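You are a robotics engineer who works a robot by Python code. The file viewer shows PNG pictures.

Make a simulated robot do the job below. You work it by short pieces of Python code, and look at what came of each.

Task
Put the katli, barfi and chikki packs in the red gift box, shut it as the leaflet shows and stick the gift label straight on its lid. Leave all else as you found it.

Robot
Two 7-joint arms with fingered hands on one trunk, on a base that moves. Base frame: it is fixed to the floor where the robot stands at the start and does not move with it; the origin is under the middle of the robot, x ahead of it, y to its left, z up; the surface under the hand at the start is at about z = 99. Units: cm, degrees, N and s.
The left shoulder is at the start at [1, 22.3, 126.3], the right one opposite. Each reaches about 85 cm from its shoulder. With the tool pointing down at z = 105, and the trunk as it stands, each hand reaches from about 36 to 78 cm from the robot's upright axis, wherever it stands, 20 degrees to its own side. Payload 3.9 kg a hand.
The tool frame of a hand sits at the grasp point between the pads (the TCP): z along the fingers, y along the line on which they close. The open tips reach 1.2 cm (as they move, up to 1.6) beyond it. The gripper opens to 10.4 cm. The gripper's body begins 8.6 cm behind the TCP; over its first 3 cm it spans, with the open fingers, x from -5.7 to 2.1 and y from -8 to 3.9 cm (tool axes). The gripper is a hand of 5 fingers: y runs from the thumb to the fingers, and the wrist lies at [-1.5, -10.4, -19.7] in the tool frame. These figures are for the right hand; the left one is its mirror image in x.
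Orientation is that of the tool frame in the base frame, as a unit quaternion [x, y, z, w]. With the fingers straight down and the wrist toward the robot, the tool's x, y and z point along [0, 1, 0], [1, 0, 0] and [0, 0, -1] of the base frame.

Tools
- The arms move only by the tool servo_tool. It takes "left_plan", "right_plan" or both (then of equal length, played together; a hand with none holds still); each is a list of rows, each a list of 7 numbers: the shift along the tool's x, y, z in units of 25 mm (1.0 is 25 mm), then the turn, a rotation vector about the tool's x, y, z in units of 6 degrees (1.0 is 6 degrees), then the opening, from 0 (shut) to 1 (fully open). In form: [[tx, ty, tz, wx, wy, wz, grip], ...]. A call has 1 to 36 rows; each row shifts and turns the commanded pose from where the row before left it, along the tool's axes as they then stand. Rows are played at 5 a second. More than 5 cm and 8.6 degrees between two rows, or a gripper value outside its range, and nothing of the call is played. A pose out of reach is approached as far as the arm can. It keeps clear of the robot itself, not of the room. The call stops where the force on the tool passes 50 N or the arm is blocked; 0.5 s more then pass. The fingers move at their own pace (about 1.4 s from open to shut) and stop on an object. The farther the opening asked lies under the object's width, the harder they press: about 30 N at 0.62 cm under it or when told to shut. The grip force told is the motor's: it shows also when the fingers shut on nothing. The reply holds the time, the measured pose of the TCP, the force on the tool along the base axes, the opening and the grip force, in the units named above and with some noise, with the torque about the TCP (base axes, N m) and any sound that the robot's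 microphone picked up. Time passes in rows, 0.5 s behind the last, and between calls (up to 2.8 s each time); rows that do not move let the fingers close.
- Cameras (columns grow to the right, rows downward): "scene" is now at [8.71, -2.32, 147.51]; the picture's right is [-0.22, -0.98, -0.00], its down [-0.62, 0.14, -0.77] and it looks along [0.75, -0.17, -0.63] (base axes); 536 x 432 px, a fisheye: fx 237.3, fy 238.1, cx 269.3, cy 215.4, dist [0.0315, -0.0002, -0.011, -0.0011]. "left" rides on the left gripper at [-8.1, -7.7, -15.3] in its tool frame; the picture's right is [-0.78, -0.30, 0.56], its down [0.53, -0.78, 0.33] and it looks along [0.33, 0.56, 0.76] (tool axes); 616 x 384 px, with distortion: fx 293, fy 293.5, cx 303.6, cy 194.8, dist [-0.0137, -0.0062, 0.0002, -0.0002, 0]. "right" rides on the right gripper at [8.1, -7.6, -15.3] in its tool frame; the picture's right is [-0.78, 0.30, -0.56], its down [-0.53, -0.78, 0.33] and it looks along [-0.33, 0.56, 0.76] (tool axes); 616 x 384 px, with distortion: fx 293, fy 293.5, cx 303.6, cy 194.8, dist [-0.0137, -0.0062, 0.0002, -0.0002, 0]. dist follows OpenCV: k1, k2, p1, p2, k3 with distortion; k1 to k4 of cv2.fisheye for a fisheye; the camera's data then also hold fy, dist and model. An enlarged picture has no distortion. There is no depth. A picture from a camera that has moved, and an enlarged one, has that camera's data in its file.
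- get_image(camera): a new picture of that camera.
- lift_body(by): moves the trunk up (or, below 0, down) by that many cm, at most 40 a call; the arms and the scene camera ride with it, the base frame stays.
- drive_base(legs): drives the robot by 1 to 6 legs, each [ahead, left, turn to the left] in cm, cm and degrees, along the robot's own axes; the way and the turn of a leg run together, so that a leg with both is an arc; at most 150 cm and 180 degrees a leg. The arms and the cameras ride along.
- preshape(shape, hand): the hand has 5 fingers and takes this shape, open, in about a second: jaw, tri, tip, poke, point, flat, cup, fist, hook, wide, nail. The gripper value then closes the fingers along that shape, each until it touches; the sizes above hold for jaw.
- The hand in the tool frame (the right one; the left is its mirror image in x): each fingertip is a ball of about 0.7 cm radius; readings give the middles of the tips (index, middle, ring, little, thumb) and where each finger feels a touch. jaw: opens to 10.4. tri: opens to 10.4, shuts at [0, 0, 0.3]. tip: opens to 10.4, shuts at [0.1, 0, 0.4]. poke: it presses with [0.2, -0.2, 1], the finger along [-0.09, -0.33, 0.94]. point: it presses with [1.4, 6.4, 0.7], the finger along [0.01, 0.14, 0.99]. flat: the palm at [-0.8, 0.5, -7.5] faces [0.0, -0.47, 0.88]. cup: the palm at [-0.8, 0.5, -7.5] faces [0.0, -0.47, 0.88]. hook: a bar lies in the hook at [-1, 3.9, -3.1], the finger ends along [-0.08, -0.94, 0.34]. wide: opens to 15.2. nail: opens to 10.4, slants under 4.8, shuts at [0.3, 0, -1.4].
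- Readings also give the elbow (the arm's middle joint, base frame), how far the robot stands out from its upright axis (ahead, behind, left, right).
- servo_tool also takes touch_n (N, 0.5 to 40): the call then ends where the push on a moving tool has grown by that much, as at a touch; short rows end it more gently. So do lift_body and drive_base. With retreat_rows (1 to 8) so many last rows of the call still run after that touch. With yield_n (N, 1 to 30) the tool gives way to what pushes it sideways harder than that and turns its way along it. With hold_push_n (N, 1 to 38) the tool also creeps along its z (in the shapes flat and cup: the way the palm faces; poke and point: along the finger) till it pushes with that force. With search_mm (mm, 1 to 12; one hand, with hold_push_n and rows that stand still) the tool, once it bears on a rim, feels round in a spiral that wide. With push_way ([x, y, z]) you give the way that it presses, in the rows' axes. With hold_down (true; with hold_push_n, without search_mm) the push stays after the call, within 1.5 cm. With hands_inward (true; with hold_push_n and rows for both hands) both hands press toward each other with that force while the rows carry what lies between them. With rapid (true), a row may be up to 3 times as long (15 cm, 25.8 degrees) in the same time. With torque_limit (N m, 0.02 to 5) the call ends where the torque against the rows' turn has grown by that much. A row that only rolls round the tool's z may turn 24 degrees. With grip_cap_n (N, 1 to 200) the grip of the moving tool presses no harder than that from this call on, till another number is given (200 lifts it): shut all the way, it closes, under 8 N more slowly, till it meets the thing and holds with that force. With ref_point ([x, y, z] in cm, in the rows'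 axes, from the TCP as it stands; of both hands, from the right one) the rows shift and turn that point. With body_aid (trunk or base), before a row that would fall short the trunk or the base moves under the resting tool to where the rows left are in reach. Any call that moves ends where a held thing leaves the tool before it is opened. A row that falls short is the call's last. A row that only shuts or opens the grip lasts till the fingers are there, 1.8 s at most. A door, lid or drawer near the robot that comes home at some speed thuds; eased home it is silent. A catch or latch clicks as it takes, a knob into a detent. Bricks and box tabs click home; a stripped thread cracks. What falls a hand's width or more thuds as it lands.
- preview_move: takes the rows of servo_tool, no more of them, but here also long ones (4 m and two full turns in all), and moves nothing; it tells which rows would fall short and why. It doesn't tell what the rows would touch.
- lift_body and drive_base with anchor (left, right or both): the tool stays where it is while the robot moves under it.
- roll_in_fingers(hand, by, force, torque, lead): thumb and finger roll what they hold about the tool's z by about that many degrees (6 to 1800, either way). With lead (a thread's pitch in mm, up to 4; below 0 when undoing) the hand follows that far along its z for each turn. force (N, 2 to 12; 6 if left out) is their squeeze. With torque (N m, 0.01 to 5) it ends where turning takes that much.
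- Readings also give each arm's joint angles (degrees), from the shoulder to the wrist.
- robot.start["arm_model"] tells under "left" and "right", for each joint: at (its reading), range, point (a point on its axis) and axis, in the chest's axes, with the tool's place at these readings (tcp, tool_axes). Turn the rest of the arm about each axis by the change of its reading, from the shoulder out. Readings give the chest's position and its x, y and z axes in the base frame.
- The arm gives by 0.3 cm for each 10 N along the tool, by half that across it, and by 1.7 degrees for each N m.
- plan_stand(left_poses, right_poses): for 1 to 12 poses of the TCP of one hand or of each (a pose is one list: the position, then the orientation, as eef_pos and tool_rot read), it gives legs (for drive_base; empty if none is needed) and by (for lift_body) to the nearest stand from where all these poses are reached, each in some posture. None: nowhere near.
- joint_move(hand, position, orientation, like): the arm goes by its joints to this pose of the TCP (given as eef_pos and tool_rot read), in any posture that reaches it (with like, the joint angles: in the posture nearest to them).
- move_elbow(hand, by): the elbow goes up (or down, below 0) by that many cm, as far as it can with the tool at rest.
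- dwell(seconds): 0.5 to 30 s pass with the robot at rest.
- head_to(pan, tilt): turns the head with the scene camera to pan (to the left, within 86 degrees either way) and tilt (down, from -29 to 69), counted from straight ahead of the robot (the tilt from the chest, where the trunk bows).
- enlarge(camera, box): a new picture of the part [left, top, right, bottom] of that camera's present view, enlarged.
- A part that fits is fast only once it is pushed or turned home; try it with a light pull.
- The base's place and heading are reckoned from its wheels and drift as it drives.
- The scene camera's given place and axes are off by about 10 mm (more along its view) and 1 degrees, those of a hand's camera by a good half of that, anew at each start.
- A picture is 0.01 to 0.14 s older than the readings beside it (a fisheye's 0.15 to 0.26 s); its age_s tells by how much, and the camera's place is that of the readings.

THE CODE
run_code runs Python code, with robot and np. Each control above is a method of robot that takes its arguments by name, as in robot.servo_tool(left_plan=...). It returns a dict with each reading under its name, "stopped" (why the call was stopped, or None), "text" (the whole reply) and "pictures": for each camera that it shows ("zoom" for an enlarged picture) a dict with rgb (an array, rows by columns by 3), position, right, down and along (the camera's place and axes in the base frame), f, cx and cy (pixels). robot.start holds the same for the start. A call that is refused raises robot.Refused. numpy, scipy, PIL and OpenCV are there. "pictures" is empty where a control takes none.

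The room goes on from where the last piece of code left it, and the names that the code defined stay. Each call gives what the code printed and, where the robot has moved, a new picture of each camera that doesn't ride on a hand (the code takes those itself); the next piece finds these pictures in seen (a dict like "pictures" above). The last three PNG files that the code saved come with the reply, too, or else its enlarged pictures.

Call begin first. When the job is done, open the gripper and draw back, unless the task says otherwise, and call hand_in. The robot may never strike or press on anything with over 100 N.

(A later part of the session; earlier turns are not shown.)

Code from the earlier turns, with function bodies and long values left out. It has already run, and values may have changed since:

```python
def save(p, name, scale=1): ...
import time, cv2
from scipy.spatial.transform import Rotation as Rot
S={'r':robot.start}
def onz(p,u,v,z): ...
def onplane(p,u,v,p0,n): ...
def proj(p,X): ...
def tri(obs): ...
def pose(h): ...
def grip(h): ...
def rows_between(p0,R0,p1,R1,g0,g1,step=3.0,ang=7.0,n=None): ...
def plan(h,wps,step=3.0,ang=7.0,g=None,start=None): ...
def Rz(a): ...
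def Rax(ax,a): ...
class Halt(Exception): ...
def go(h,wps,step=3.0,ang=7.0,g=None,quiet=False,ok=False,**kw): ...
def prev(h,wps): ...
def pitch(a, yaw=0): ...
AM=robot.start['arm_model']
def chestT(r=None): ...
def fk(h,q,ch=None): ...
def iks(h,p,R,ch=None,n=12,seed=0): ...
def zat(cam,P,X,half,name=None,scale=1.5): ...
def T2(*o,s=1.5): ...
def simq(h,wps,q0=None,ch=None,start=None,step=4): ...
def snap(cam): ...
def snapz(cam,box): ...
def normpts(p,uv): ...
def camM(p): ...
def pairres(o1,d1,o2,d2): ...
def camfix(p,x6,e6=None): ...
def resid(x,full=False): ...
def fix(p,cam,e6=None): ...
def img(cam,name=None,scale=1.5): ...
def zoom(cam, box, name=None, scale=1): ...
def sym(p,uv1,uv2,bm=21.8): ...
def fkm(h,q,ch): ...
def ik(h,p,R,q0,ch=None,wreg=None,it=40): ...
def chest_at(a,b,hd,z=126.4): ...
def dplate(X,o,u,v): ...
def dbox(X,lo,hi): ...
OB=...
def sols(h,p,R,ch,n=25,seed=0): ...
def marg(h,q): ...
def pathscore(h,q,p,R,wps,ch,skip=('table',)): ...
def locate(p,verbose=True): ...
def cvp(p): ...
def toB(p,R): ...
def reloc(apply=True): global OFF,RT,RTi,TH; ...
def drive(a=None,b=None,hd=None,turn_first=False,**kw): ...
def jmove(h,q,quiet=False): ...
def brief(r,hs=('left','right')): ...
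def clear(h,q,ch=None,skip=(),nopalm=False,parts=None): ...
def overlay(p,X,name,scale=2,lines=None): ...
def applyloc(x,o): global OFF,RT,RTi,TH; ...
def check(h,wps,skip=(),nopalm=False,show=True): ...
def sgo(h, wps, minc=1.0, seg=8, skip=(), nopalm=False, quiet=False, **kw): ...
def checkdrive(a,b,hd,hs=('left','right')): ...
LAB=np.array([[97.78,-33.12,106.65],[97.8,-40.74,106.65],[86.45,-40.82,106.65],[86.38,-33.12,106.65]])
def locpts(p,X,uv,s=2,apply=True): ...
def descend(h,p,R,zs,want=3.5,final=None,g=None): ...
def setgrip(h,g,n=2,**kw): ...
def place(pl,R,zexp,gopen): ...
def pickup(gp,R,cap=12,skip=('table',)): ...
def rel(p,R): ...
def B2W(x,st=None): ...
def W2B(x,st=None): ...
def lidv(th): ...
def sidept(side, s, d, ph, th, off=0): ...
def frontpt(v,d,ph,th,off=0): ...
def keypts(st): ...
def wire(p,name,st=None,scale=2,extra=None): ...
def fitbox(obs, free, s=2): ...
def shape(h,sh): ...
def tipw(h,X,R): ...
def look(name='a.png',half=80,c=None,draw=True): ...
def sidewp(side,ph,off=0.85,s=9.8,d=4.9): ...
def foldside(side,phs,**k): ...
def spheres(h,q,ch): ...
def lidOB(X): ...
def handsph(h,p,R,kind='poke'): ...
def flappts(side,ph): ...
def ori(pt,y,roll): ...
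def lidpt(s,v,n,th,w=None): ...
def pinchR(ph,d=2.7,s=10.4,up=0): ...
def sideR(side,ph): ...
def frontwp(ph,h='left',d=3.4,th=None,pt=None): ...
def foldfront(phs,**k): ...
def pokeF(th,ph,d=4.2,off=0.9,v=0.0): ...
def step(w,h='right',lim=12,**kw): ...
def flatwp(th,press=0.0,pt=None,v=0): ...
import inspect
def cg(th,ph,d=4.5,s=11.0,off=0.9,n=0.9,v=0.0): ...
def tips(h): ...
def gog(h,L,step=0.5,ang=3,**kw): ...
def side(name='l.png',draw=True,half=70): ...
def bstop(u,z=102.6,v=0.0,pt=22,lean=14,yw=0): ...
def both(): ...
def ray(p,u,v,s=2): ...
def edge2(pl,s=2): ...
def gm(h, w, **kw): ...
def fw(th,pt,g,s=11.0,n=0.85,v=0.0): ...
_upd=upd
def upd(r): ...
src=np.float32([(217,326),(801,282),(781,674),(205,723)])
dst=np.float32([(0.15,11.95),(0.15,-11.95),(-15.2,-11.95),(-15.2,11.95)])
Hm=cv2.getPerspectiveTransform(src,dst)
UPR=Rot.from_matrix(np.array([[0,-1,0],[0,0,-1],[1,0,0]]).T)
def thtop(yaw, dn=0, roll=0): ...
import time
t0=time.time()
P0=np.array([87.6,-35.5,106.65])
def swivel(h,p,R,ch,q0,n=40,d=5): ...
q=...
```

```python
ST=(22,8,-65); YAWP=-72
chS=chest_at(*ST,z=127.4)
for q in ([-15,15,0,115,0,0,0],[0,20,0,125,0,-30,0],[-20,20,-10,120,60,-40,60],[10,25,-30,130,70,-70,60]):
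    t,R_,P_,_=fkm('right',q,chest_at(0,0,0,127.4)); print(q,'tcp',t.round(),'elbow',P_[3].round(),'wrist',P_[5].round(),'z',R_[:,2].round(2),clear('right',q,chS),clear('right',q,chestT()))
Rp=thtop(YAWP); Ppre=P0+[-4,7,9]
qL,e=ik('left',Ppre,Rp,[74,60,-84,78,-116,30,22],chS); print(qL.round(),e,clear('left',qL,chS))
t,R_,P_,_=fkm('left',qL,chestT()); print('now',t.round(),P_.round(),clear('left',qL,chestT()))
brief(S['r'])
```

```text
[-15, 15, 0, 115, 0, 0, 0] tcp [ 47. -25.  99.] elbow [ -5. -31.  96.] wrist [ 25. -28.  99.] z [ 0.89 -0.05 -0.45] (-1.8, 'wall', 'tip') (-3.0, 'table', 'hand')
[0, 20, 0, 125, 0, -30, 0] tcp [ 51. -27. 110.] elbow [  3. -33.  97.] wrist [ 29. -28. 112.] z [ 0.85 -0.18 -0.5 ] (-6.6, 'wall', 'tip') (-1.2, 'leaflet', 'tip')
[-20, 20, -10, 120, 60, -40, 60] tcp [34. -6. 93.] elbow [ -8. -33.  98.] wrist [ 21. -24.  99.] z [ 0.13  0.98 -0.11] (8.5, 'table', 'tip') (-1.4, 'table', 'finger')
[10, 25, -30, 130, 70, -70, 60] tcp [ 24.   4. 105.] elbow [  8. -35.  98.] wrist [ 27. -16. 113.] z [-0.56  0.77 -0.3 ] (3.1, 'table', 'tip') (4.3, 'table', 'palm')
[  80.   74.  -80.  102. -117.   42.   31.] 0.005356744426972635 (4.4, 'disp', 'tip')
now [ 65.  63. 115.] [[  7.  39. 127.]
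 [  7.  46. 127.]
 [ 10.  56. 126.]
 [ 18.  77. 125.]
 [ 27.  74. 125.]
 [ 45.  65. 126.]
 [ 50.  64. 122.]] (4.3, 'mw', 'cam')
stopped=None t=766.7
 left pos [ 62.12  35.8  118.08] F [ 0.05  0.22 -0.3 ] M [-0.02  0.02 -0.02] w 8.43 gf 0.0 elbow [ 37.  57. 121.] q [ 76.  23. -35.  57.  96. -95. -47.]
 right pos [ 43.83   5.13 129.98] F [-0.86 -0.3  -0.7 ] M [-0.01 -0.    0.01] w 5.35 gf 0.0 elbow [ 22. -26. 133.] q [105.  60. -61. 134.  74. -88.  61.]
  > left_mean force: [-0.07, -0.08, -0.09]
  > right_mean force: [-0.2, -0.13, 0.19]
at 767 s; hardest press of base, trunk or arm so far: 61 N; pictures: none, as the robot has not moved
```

```python
upd(robot.head_to(pan=85,tilt=50)); upd(robot.dwell(seconds=0.5)); s1=img('scene')
upd(robot.head_to(pan=-85,tilt=50)); upd(robot.dwell(seconds=0.5)); s2=img('scene')
ang=np.radians(np.arange(0,360,10)); 
circ=np.c_[-15+32*np.cos(ang),35+32*np.sin(ang),0*ang]
def ov(p,X,name):
    d=(X-p['position'])@np.array(p['along']); overlay(p,X[d>0],name,scale=1.5)
ov(s1,circ,'a.png'); ov(s2,circ,'b.png')
upd(robot.head_to(pan=0,tilt=36))
```

```text
at 775 s; hardest press of base, trunk or arm so far: 61 N; pictures: scene, a.png, b.png
```

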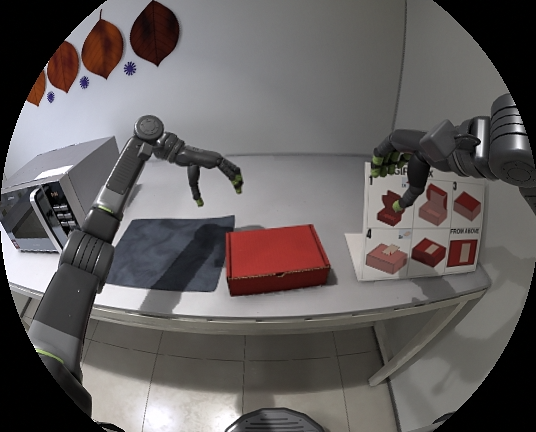

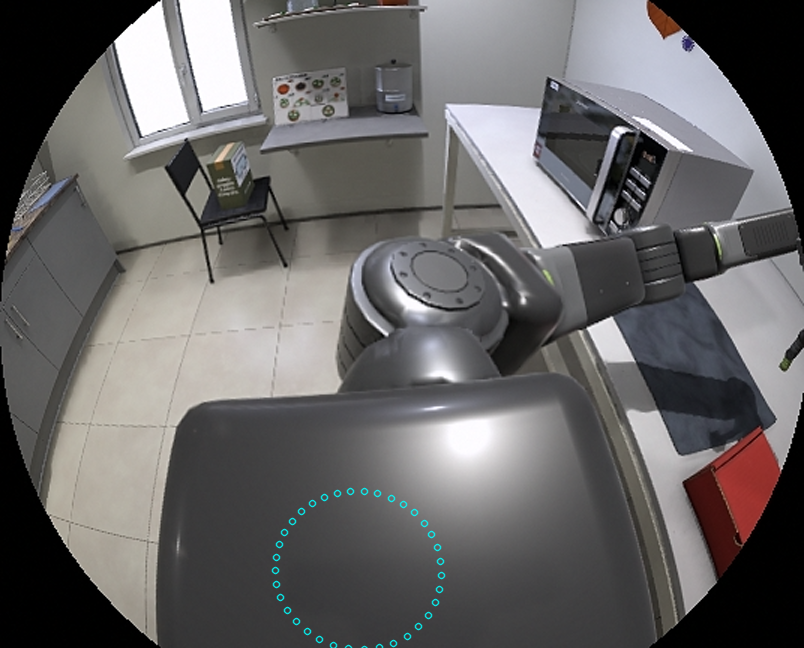

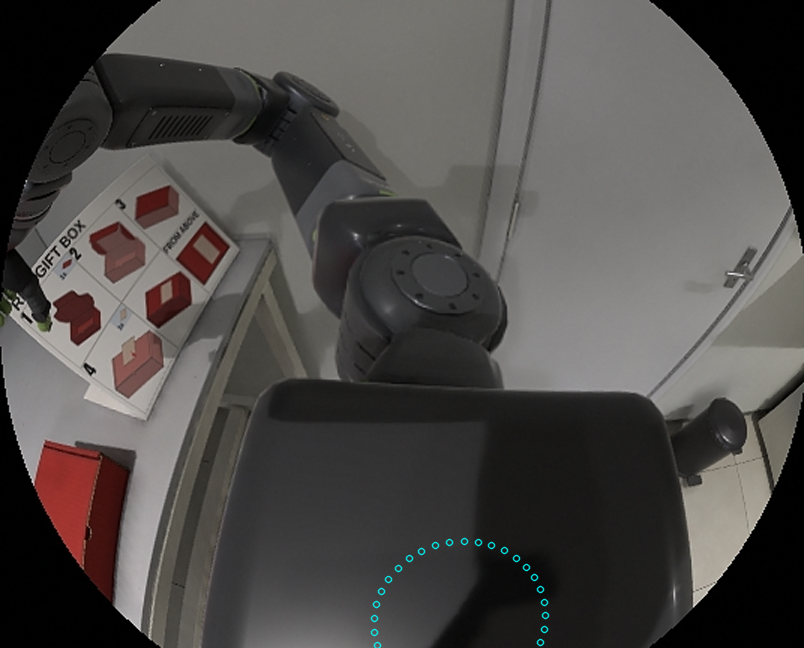

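```python
print(onz(s1,80/1.5,400/1.5,0),onz(s1,120/1.5,272/1.5,0))
checkdrive(-25,35,-10)
drive(-25,35,-10)
qR=[-15,18,0,75,30,-30,30]
t,R_,P_,_=fkm('right',qR,chestT()); print(t.round(),P_.round(),clear('right',qR,chS))
t,R_,P_,_=fkm('left',qL,chestT()); print(t.round(),P_.round(),clear('left',qL,chestT()))
for h,q in (('right',qR),('left',qL)):
    q0=np.array(S['r'][h+'_joint angles']); print(h,min(clear(h,q0+(np.array(q)-q0)*s,chestT()) for s in np.linspace(0,1,15)))
```

```text
[-184.31  116.02    0.  ] [-203.87  232.61    0.  ]
drive clearance [(10.6, 'boxwalls', 'tip'), (13.9, 'wall', 'upper')]
drive None [-25.71  34.83  -9.8 ]
[-1. -1. 60.] [[-27.  20. 127.]
 [-28.  13. 127.]
 [-31.  10. 118.]
 [-36.   4.  96.]
 [-29.   1.  90.]
 [-11.  -3.  80.]
 [ -9.  -4.  75.]] (8.1, 'wall', 'palm')
[ 39.  65. 115.] [[-22.  50. 127.]
 [-21.  57. 127.]
 [-17.  66. 127.]
 [ -5.  86. 125.]
 [  4.  81. 125.]
 [ 20.  69. 126.]
 [ 24.  68. 122.]] (10.5, 'table', 'tip')
right (8.8, 'table', 'tip')
left (10.5, 'table', 'tip')
at 777 s; hardest press of base, trunk or arm so far: 61 N; pictures: scene
```

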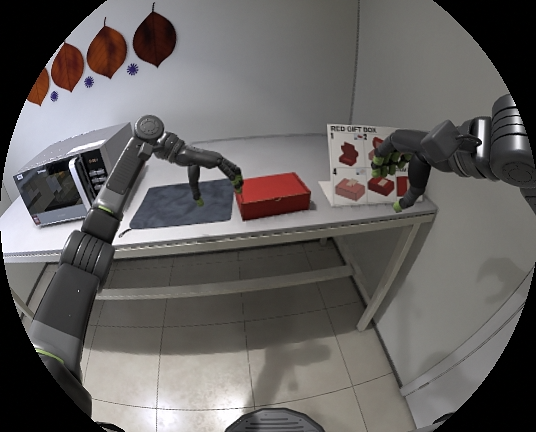

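```python
qR=[-28,15,0,78,30,-30,30]
print(clear('right',qR,chS),fkm('right',qR,chest_at(0,0,0,127.4))[0])
jmove('right',qR)
qL2,e=ik('left',Ppre+[0,0,4],Rp,qL,chS)
jmove('left',qL2)
shape('left','tip'); setgrip('left',0.3,3)
print(S['r']['left_fingertips'])
upd(robot.head_to(pan=30,tilt=30)); upd(robot.dwell(seconds=0.5))
s=img('scene'); zat('scene',s,pose('left')[0]+[-5,2,2],50,'a.png',2); img('left','l.png')
```

```text
(21.1, 'wall', 'palm') [ 16.53 -27.43  57.23]
stopped=None t=782.9
 right pos [-13.85   5.06  56.61] F [ 0.11 -0.49  0.4 ] M [-0.04  0.01  0.01] w 5.35 gf 0.1 elbow [-42.   7.  98.] q [-28.  15.   0.  78.  30. -30.  30.]
stopped=None t=788.8
 left pos [ 39.46  65.03 119.15] F [-0.18 -0.55  0.2 ] M [-0.05 -0.01  0.  ] w 8.43 gf 0.1 elbow [ -5.  86. 126.] q [  84.   74.  -77.  102. -113.   48.   28.]
stopped=None t=791.7
 left pos [ 39.45  65.02 119.18] F [-0.49  0.81  0.2 ] M [ 0.   -0.01 -0.01] w 3.06 gf 0.0 elbow [ -5.  86. 126.] q [  84.   74.  -77.  102. -113.   48.   28.]
  > left_mean force: [-0.2, -0.05, 0.01]
  > right_mean force: [-0.15, -0.04, -0.02]
[[0.02, 2.23, 0.38], [0.93, -0.42, -4.66], [2.57, -0.76, -5.5], [3.7, -0.75, -6.16], [0.03, -2.43, 0.33]]
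at 794 s; hardest press of base, trunk or arm so far: 61 N; pictures: scene, a.png, l.png
```

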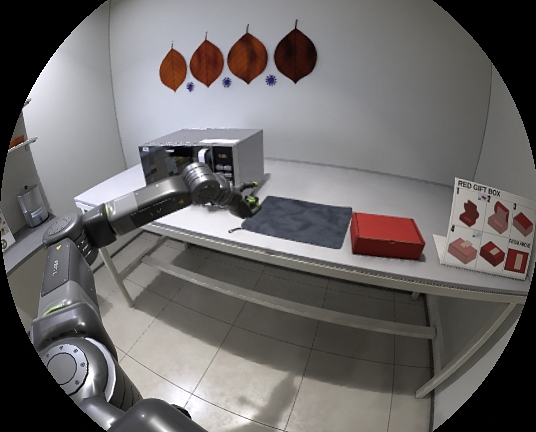

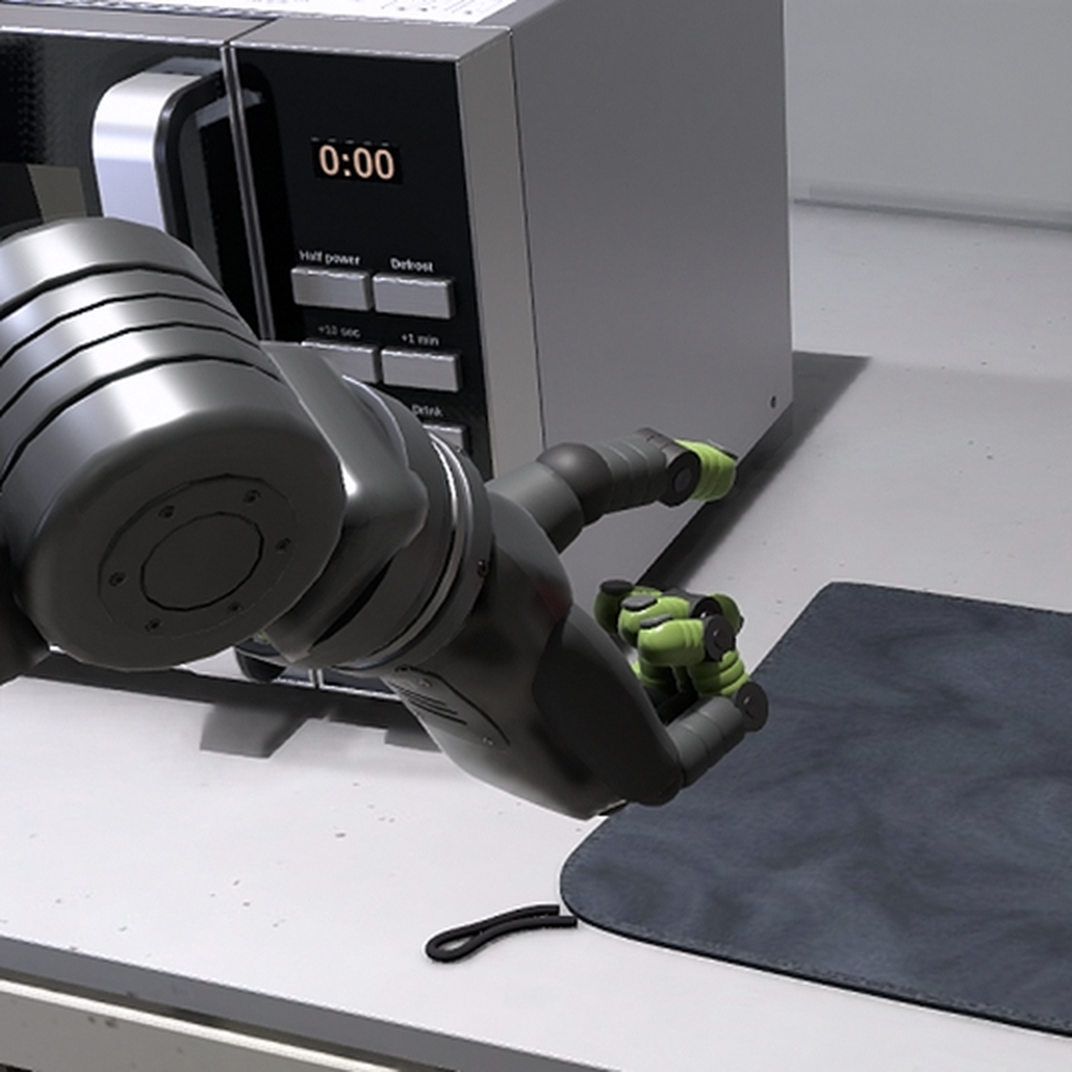

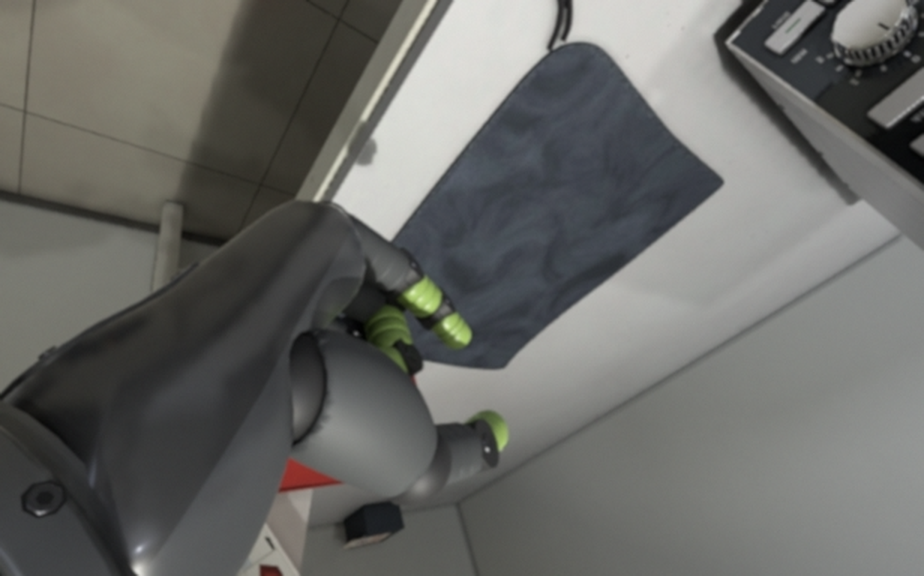

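```python
def chk2(path,hs=('left','right')):
    z=S['r']['chest'][2]; P=[tuple(S['r']['base'])]+list(path)
    for A,B in zip(P[:-1],P[1:]):
        A=np.array(A,float);B=np.array(B,float)
        print(B,[min(clear(h,S['r'][h+'_joint angles'],chest_at(*(A+(B-A)*s),z)) for s in np.linspace(0,1,15)) for h in hs])
chk2([(-25.7,34.8,-45),(15,40,-45),(15,40,-65),(21,33,-65),(22,8,-65)])
drive(15,40,-45,turn_first=True)
drive(hd=-65)
upd(robot.head_to(pan=25,tilt=38)); upd(robot.dwell(seconds=0.5))
s=img('scene'); wire(s,'a.png',extra=LAB)
```

```text
[-25.7  34.8 -45. ] [(9.3, 'lid', 'finger'), (40.2, 'wall', 'palm')]
[ 15.  40. -45.] [(4.2, 'mw', 'upper'), (31.3, 'table', 'cam')]
[ 15.  40. -65.] [(4.2, 'mw', 'upper'), (31.3, 'table', 'cam')]
[ 21.  33. -65.] [(9.2, 'leaflet', 'finger'), (35.1, 'table', 'cam')]
[ 22.   8. -65.] [(5.1, 'leaflet', 'wrist'), (20.9, 'wall', 'palm')]
drive None [ 16.21  41.61 -43.7 ]
drive None [ 16.16  41.68 -64.5 ]
at 802 s; hardest press of base, trunk or arm so far: 61 N; pictures: scene, a.png
```

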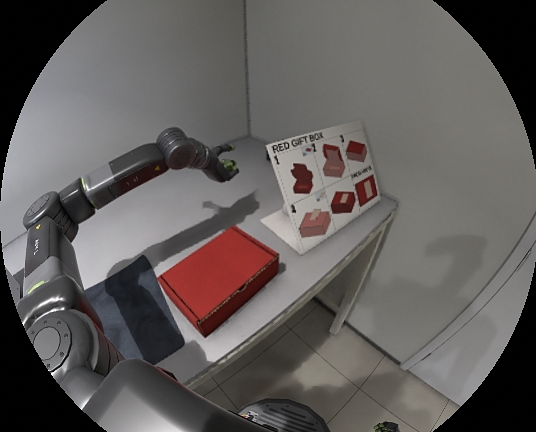

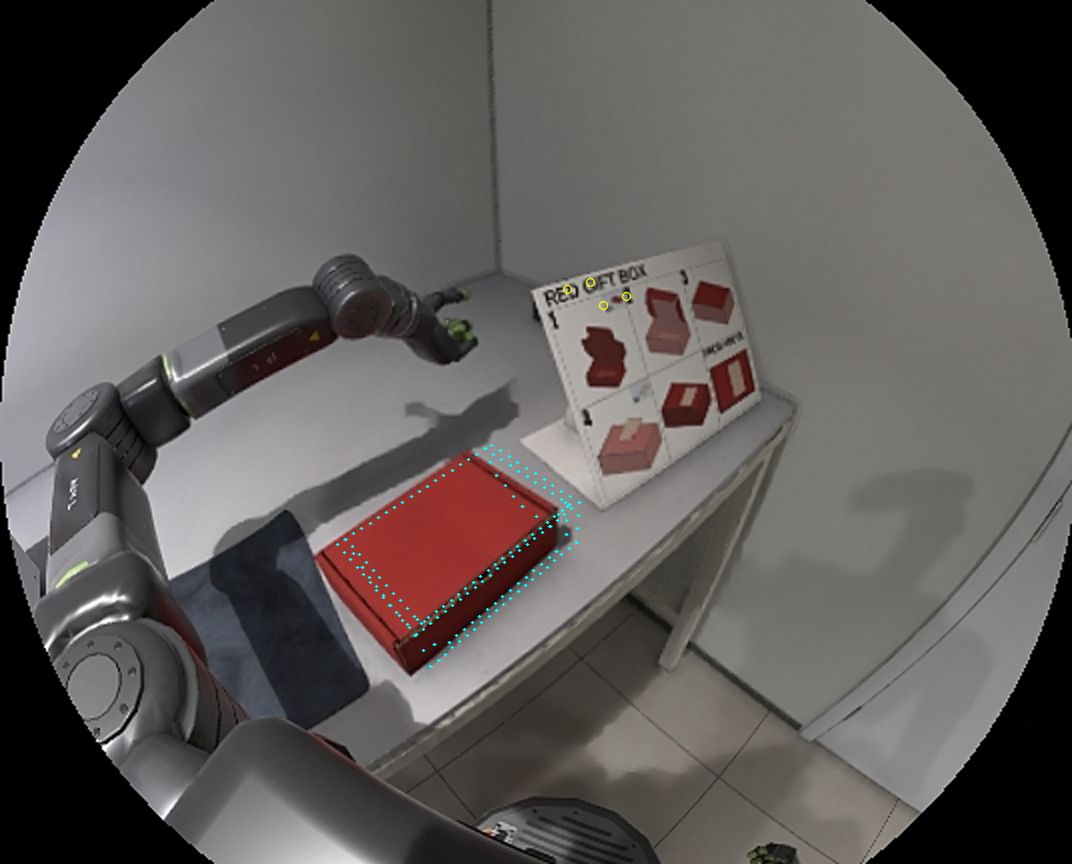

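```python
z=zat('scene',s,np.array([55,8,105.]),125,None); wire(z,'a.png',extra=np.array([(49.3,0.9,99),(46.6,-41.6,99),(64.1,0.2,125.4),(61.5,-42.5,125)]))
x,o,n=locate(z)
```

```text
locate: n 413 inl 285 med 0.34 dx,dy,dhead,dz [ 0.19 -1.7  -2.08 -0.17]
at 802 s; hardest press of base, trunk or arm so far: 61 N; pictures: a.png
```

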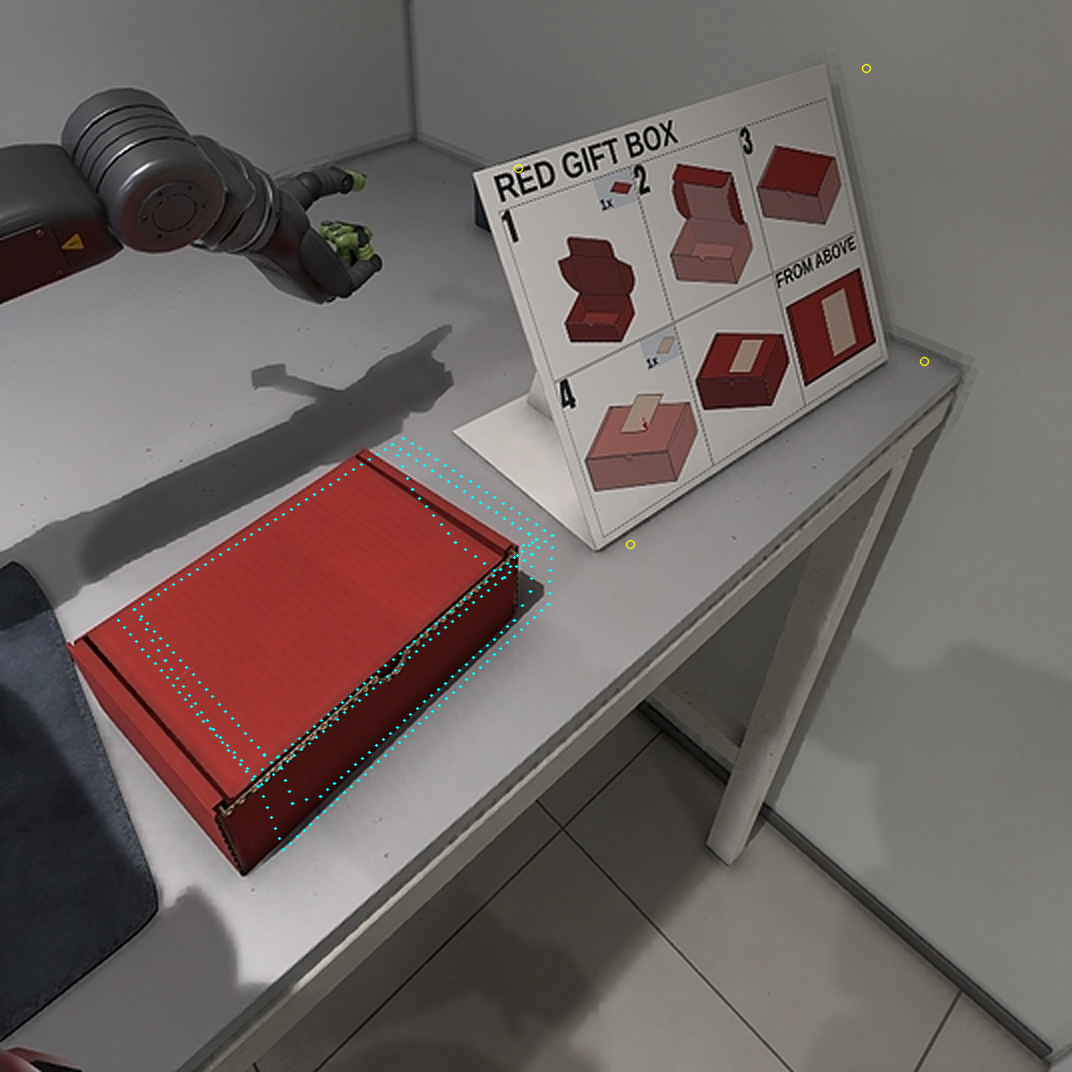

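```python
applyloc(x,o)
p,R=pose('left'); go('left',[(p+[3,1,-1],R)])
chk2([(22,26,-65),(22,8,-65)])
drive(22,26,-65)
reloc()
chk2([(22,8,-65)])
upd(robot.head_to(pan=55,tilt=65)); upd(robot.dwell(seconds=0.5)); s=img('scene','a.png',2)
l=img('left'); overlay(l,LAB,'l.png')
```

```text
base [ 16.5   40.22 -66.48]
stopped=None t=802.4
 left pos [ 80.04   2.9  118.13] F [ 0.06 -0.29  0.2 ] M [-0.02  0.03  0.02] w 3.08 gf 0.0 elbow [ 70.  52. 126.] q [  81.   76.  -77.   98. -109.   44.   22.]
[ 22.  26. -65.] [(10.7, 'leaflet', 'wrist'), (34.3, 'table', 'cam')]
[ 22.   8. -65.] [(8.1, 'leaflet', 'wrist'), (21.0, 'wall', 'palm')]
drive None [ 21.79  25.23 -65.18]
locate: n 718 inl 545 med 0.21 dx,dy,dhead,dz [-0.2   0.36  0.18 -0.06]
base [ 21.58  25.58 -65.  ]
[ 22.   8. -65.] [(7.9, 'leaflet', 'wrist'), (21.0, 'wall', 'palm')]
at 807 s; hardest press of base, trunk or arm so far: 61 N; pictures: scene, a.png, l.png
```

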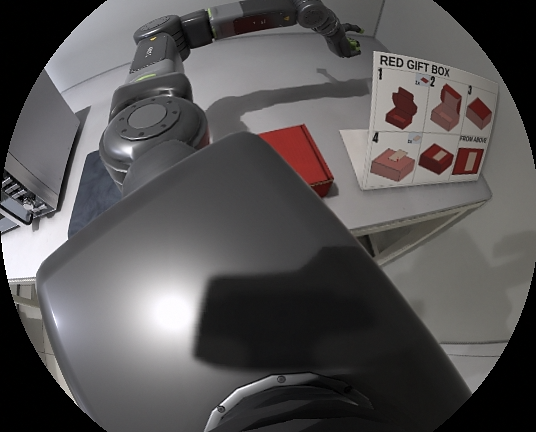

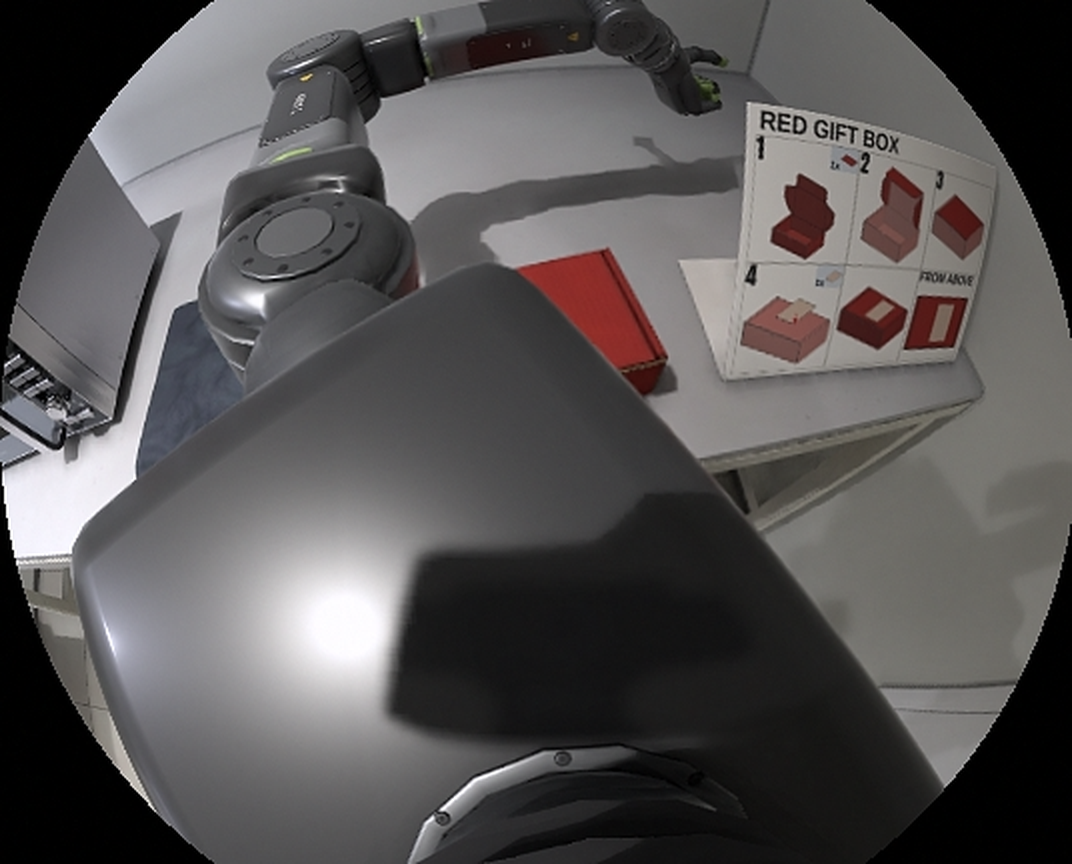

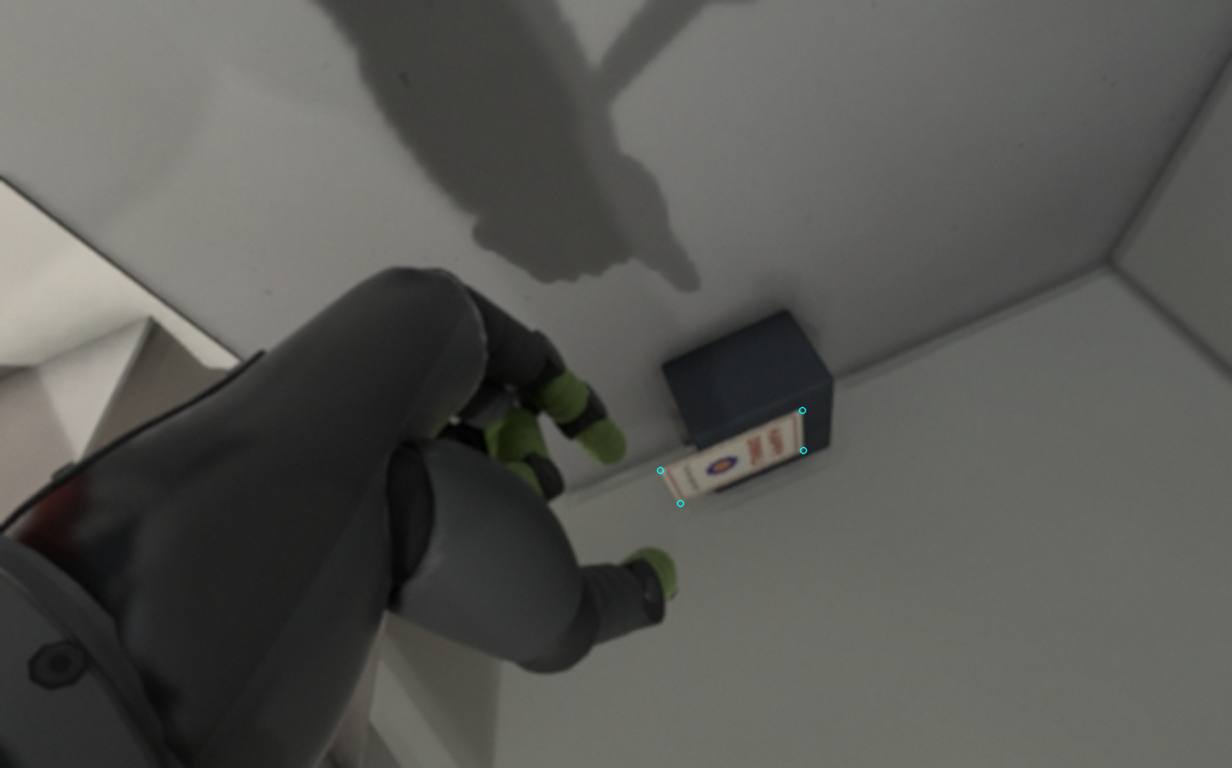

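```python
upd(robot.head_to(pan=35,tilt=40))
drive(21.5,9.5,-65,touch_n=8)
reloc()
brief(S['r'],('left',))
l1=img('left'); overlay(l1,LAB,'l.png')
z1=zat('left',l1,LAB.mean(0),85,None); overlay(z1,LAB,'a.png')
```

```text
drive None [ 21.49   9.75 -64.9 ]
locate: n 743 inl 637 med 0.16 dx,dy,dhead,dz [ 0.01  0.43 -0.03 -0.01]
base [ 21.51  10.2  -64.93]
stopped=None t=812.5
 left pos [ 86.13 -25.33 118.04] F [ 0.26  0.25 -0.6 ] M [-0.01  0.01 -0.03] w 3.08 gf 0.1 elbow [ 75.  23. 126.] q [  81.   76.  -77.   97. -109.   43.   21.]
  > left_mean force: [-0.45, 0.18, 0.14]
  > right_mean force: [-0.15, 0.08, -0.17]
at 812 s; hardest press of base, trunk or arm so far: 61 N; pictures: scene, l.png, a.png
```

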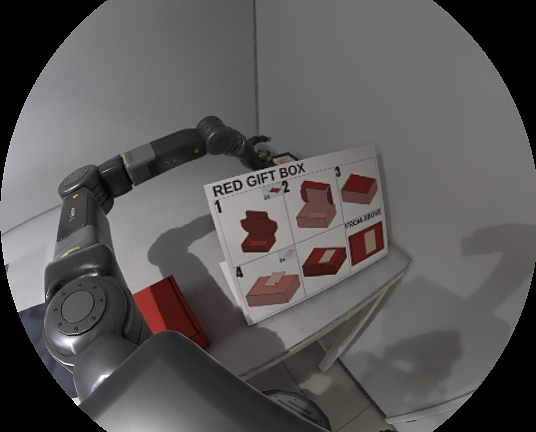

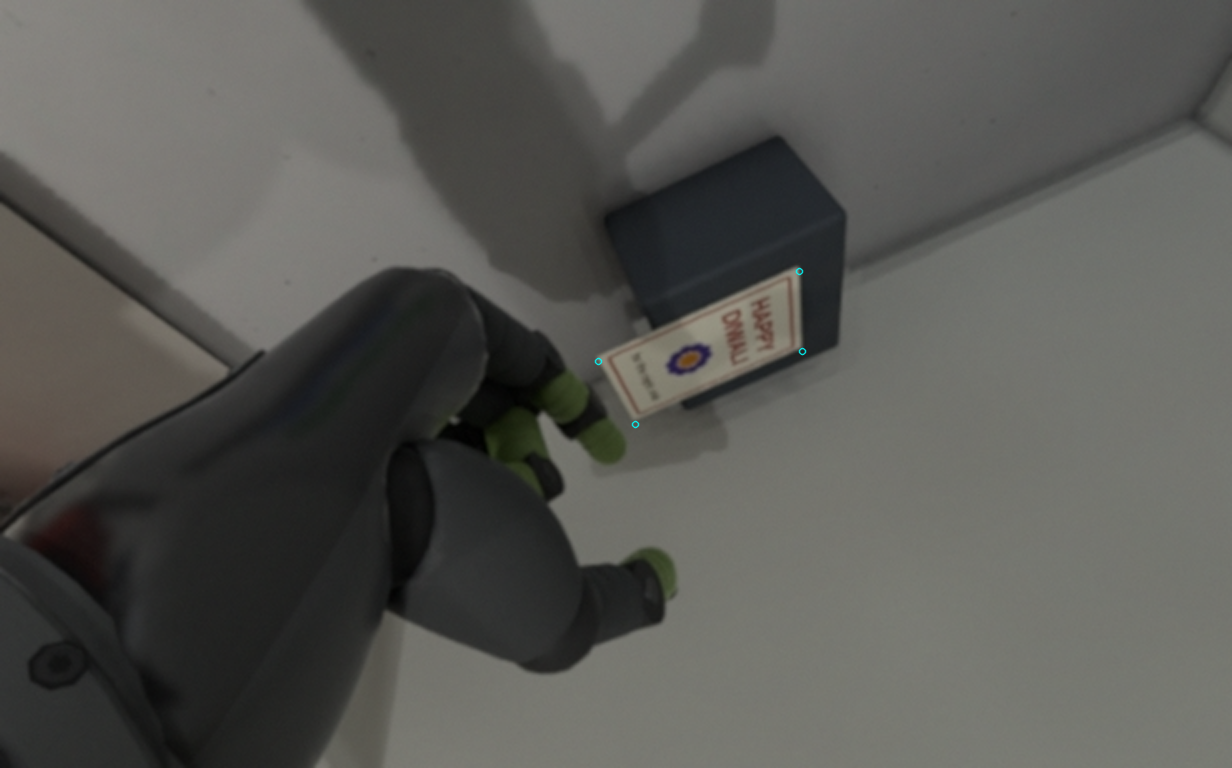

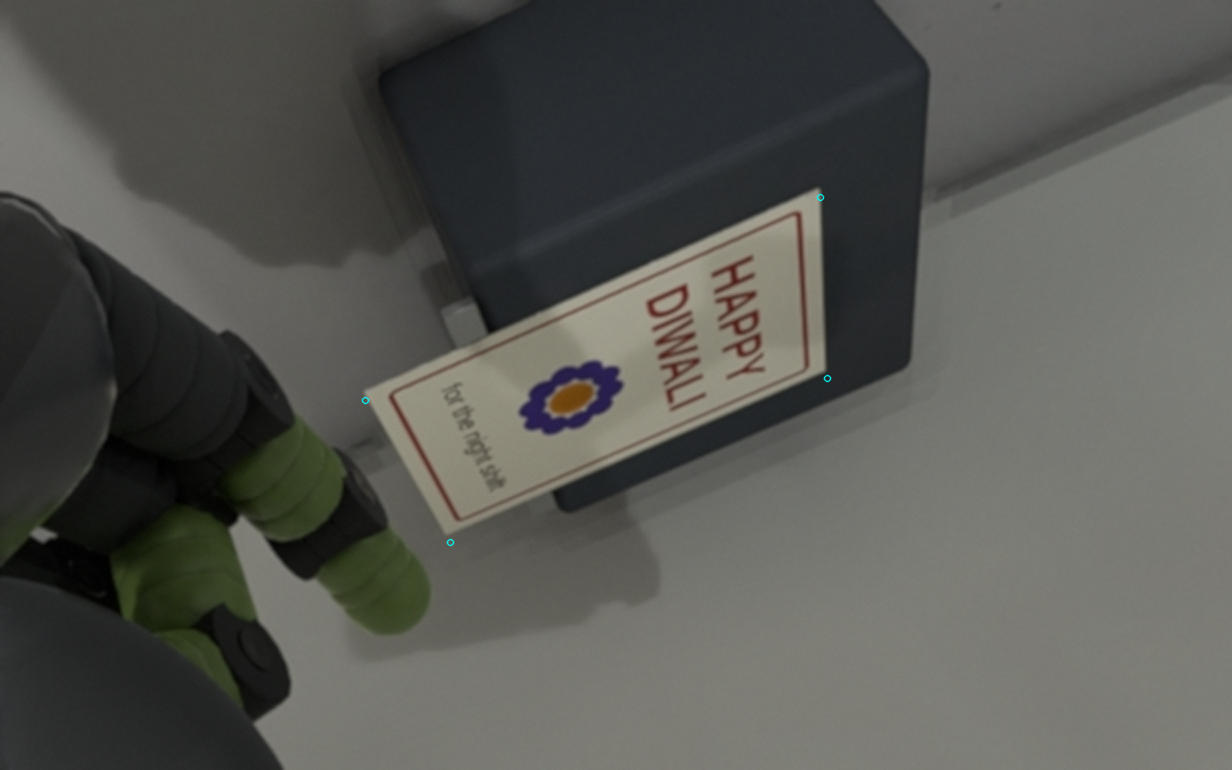

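```python
Rp=thtop(YAWP)
sgo('left',[((85,-27.5,108.5),Rp)],seg=4,nopalm=True)
upd(robot.dwell(seconds=0.5))
l2=img('left'); overlay(l2,LAB,'l.png')
z2=zat('left',l2,LAB.mean(0),105,None); overlay(z2,LAB,'a.png')
```

```text
check left clear (7.5, 'leaflet', 'wrist') margin 42 err 0.0 q end [  72.   70.  -82.   94. -122.   32.   32.] elbow [ 75.  21. 124.]
stopped=None t=814.9
 left pos [ 84.96 -27.47 108.46] F [0.37 0.17 0.4 ] M [-0.01 -0.    0.02] w 3.08 gf 0.1 elbow [ 75.  20. 123.] q [  70.   71.  -80.   94. -121.   32.   30.]
at 815 s; hardest press of base, trunk or arm so far: 61 N; pictures: scene, l.png, a.png
```

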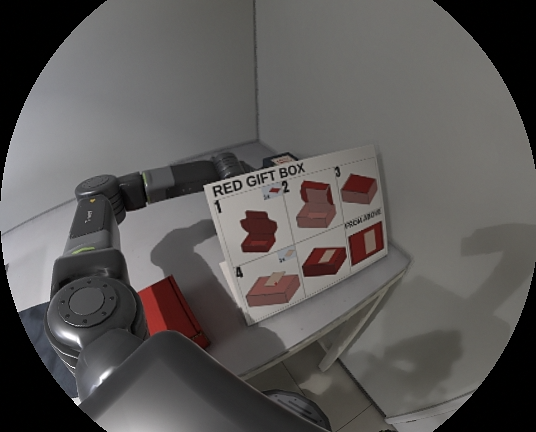

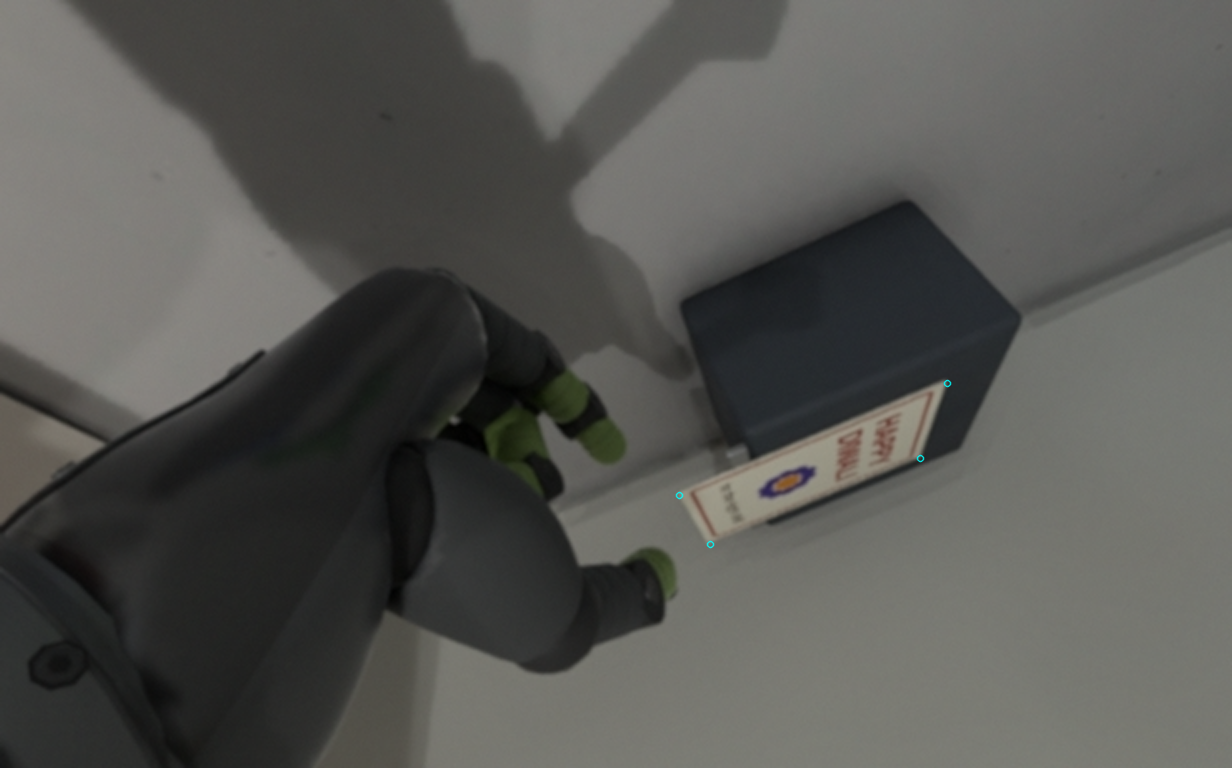

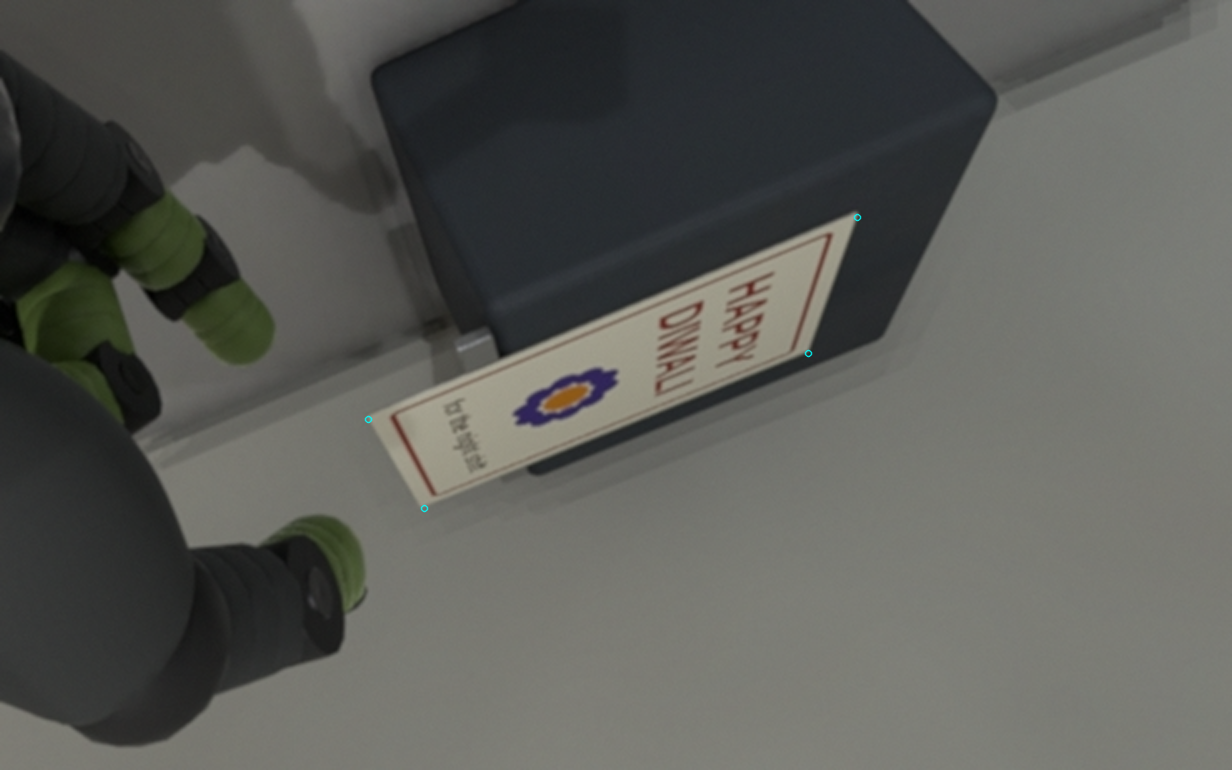

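```python
def T3(*o):
    return tri([(p,(u+0.5)/2-0.5,(v+0.5)/2-0.5) for p,u,v in o])
pts={'FL':((364,391),(368,415)),'FR':((447,534),(423,507)),'BL':((820,187),(858,211)),'BR':((827,372),(808,350)),'bar':((441,307),(457,339)),'flower':((571,399),(565,398))}
for k,(A,B) in pts.items():
    X,e=T3((z1,*A),(z2,*B)); print(k,X.round(2),e)
print(tips('left'))
overlay(l2,tips('left'),'l.png')
```

```text
FL [ 86.46 -32.7  106.72] [0.03, 0.03]
FR [ 86.49 -40.02 106.84] [0.03, 0.03]
BL [ 97.75 -32.78 106.66] [0.03, 0.03]
BR [ 97.8  -40.51 106.64] [0.03, 0.03]
bar [ 88.87 -31.4  106.45] [0.02, 0.02]
flower [ 90.93 -36.52 106.71] [0.04, 0.04]
[[ 85.02 -27.82 106.24]
 [ 82.65 -23.29 108.91]
 [ 80.83 -22.98 109.26]
 [ 79.56 -22.7  109.26]
 [ 85.02 -27.78 110.9 ]]
at 815 s; hardest press of base, trunk or arm so far: 61 N; pictures: l.png
```

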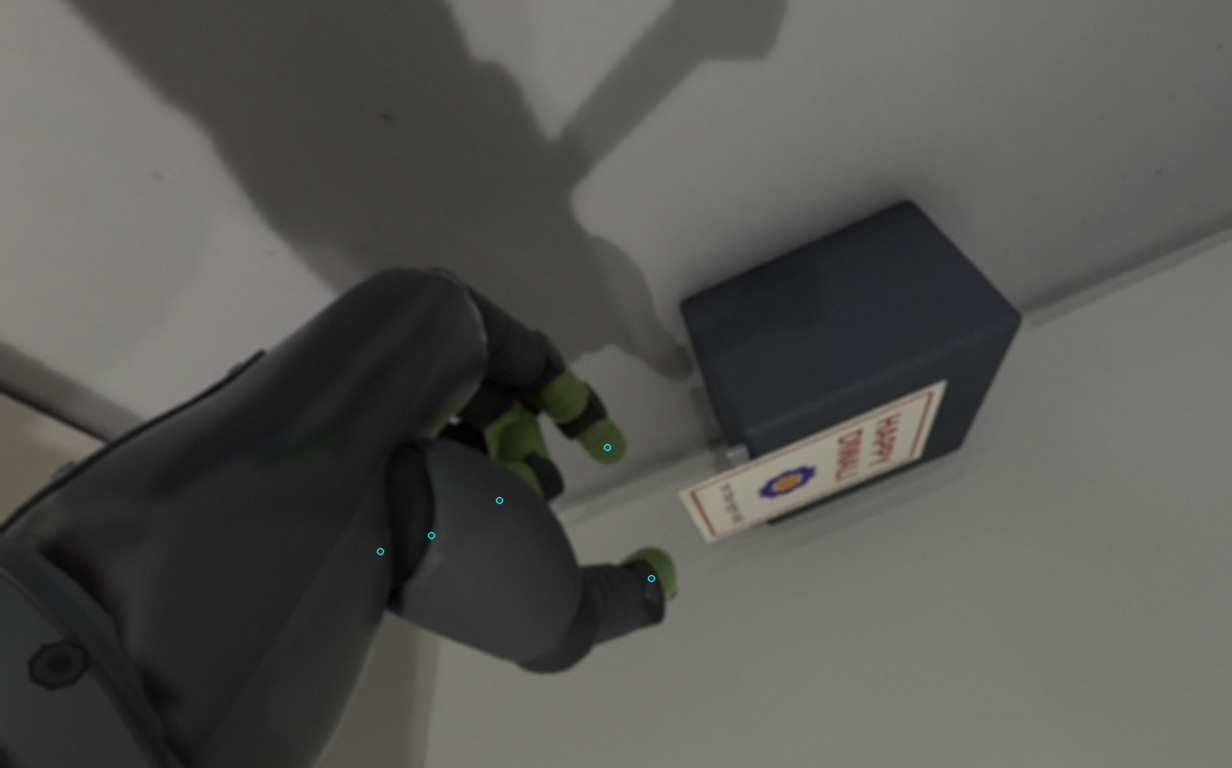

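```python
LAB=np.array([[97.77,-32.76,106.7],[97.79,-40.36,106.7],[86.48,-40.32,106.7],[86.46,-32.72,106.7]])
YAWP=-63; Rp=thtop(YAWP); PIN=np.array([87.65,-35.7,106.7]); Pt=PIN-Rp.apply([0,-0.03,0.37])
sgo('left',[((84.3,-30,106.9),Rp),(Pt+[-3.2,0,0],Rp)],seg=4,nopalm=True,skip=('disp',))
upd(robot.dwell(seconds=0.5))
l3=img('left'); z3=zat('left',l3,PIN+[2,0,0],110,None); overlay(z3,np.r_[LAB,tips('left'),[PIN]],'a.png')
go('left',[(Pt,Rp)],step=0.5,touch_n=3)
upd(robot.dwell(seconds=0.5))
l4=img('left'); z4=zat('left',l4,PIN+[2,0,0],110,None); overlay(z4,np.r_[LAB,tips('left'),[PIN]],'b.png')
print(tips('left').round(2))
```

```text
check left clear (5.9, 'leaflet', 'fore') margin 24 err 0.01 q end [  70.   54.  -79.   82. -138.   41.   49.] elbow [ 73.  12. 121.]
stopped=None t=818.3
 left pos [ 84.05 -35.43 106.76] F [-0.92  0.03 -0.7 ] M [-0.01  0.01  0.  ] w 3.08 gf 0.0 elbow [ 73.  12. 121.] q [  71.   55.  -80.   84. -138.   41.   50.]
stopped=None t=820.6
 left pos [ 87.58 -35.19 106.7 ] F [-0.57  0.3   0.9 ] M [-0.01  0.03  0.01] w 3.08 gf 0.3 elbow [ 73.  11. 121.] q [  72.   54.  -80.   76. -131.   37.   42.]
[[ 87.73 -35.54 104.49]
 [ 84.63 -31.45 107.13]
 [ 82.79 -31.45 107.48]
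 [ 81.49 -31.37 107.47]
 [ 87.71 -35.48 109.15]]
at 821 s; hardest press of base, trunk or arm so far: 61 N; pictures: scene, a.png, b.png
```

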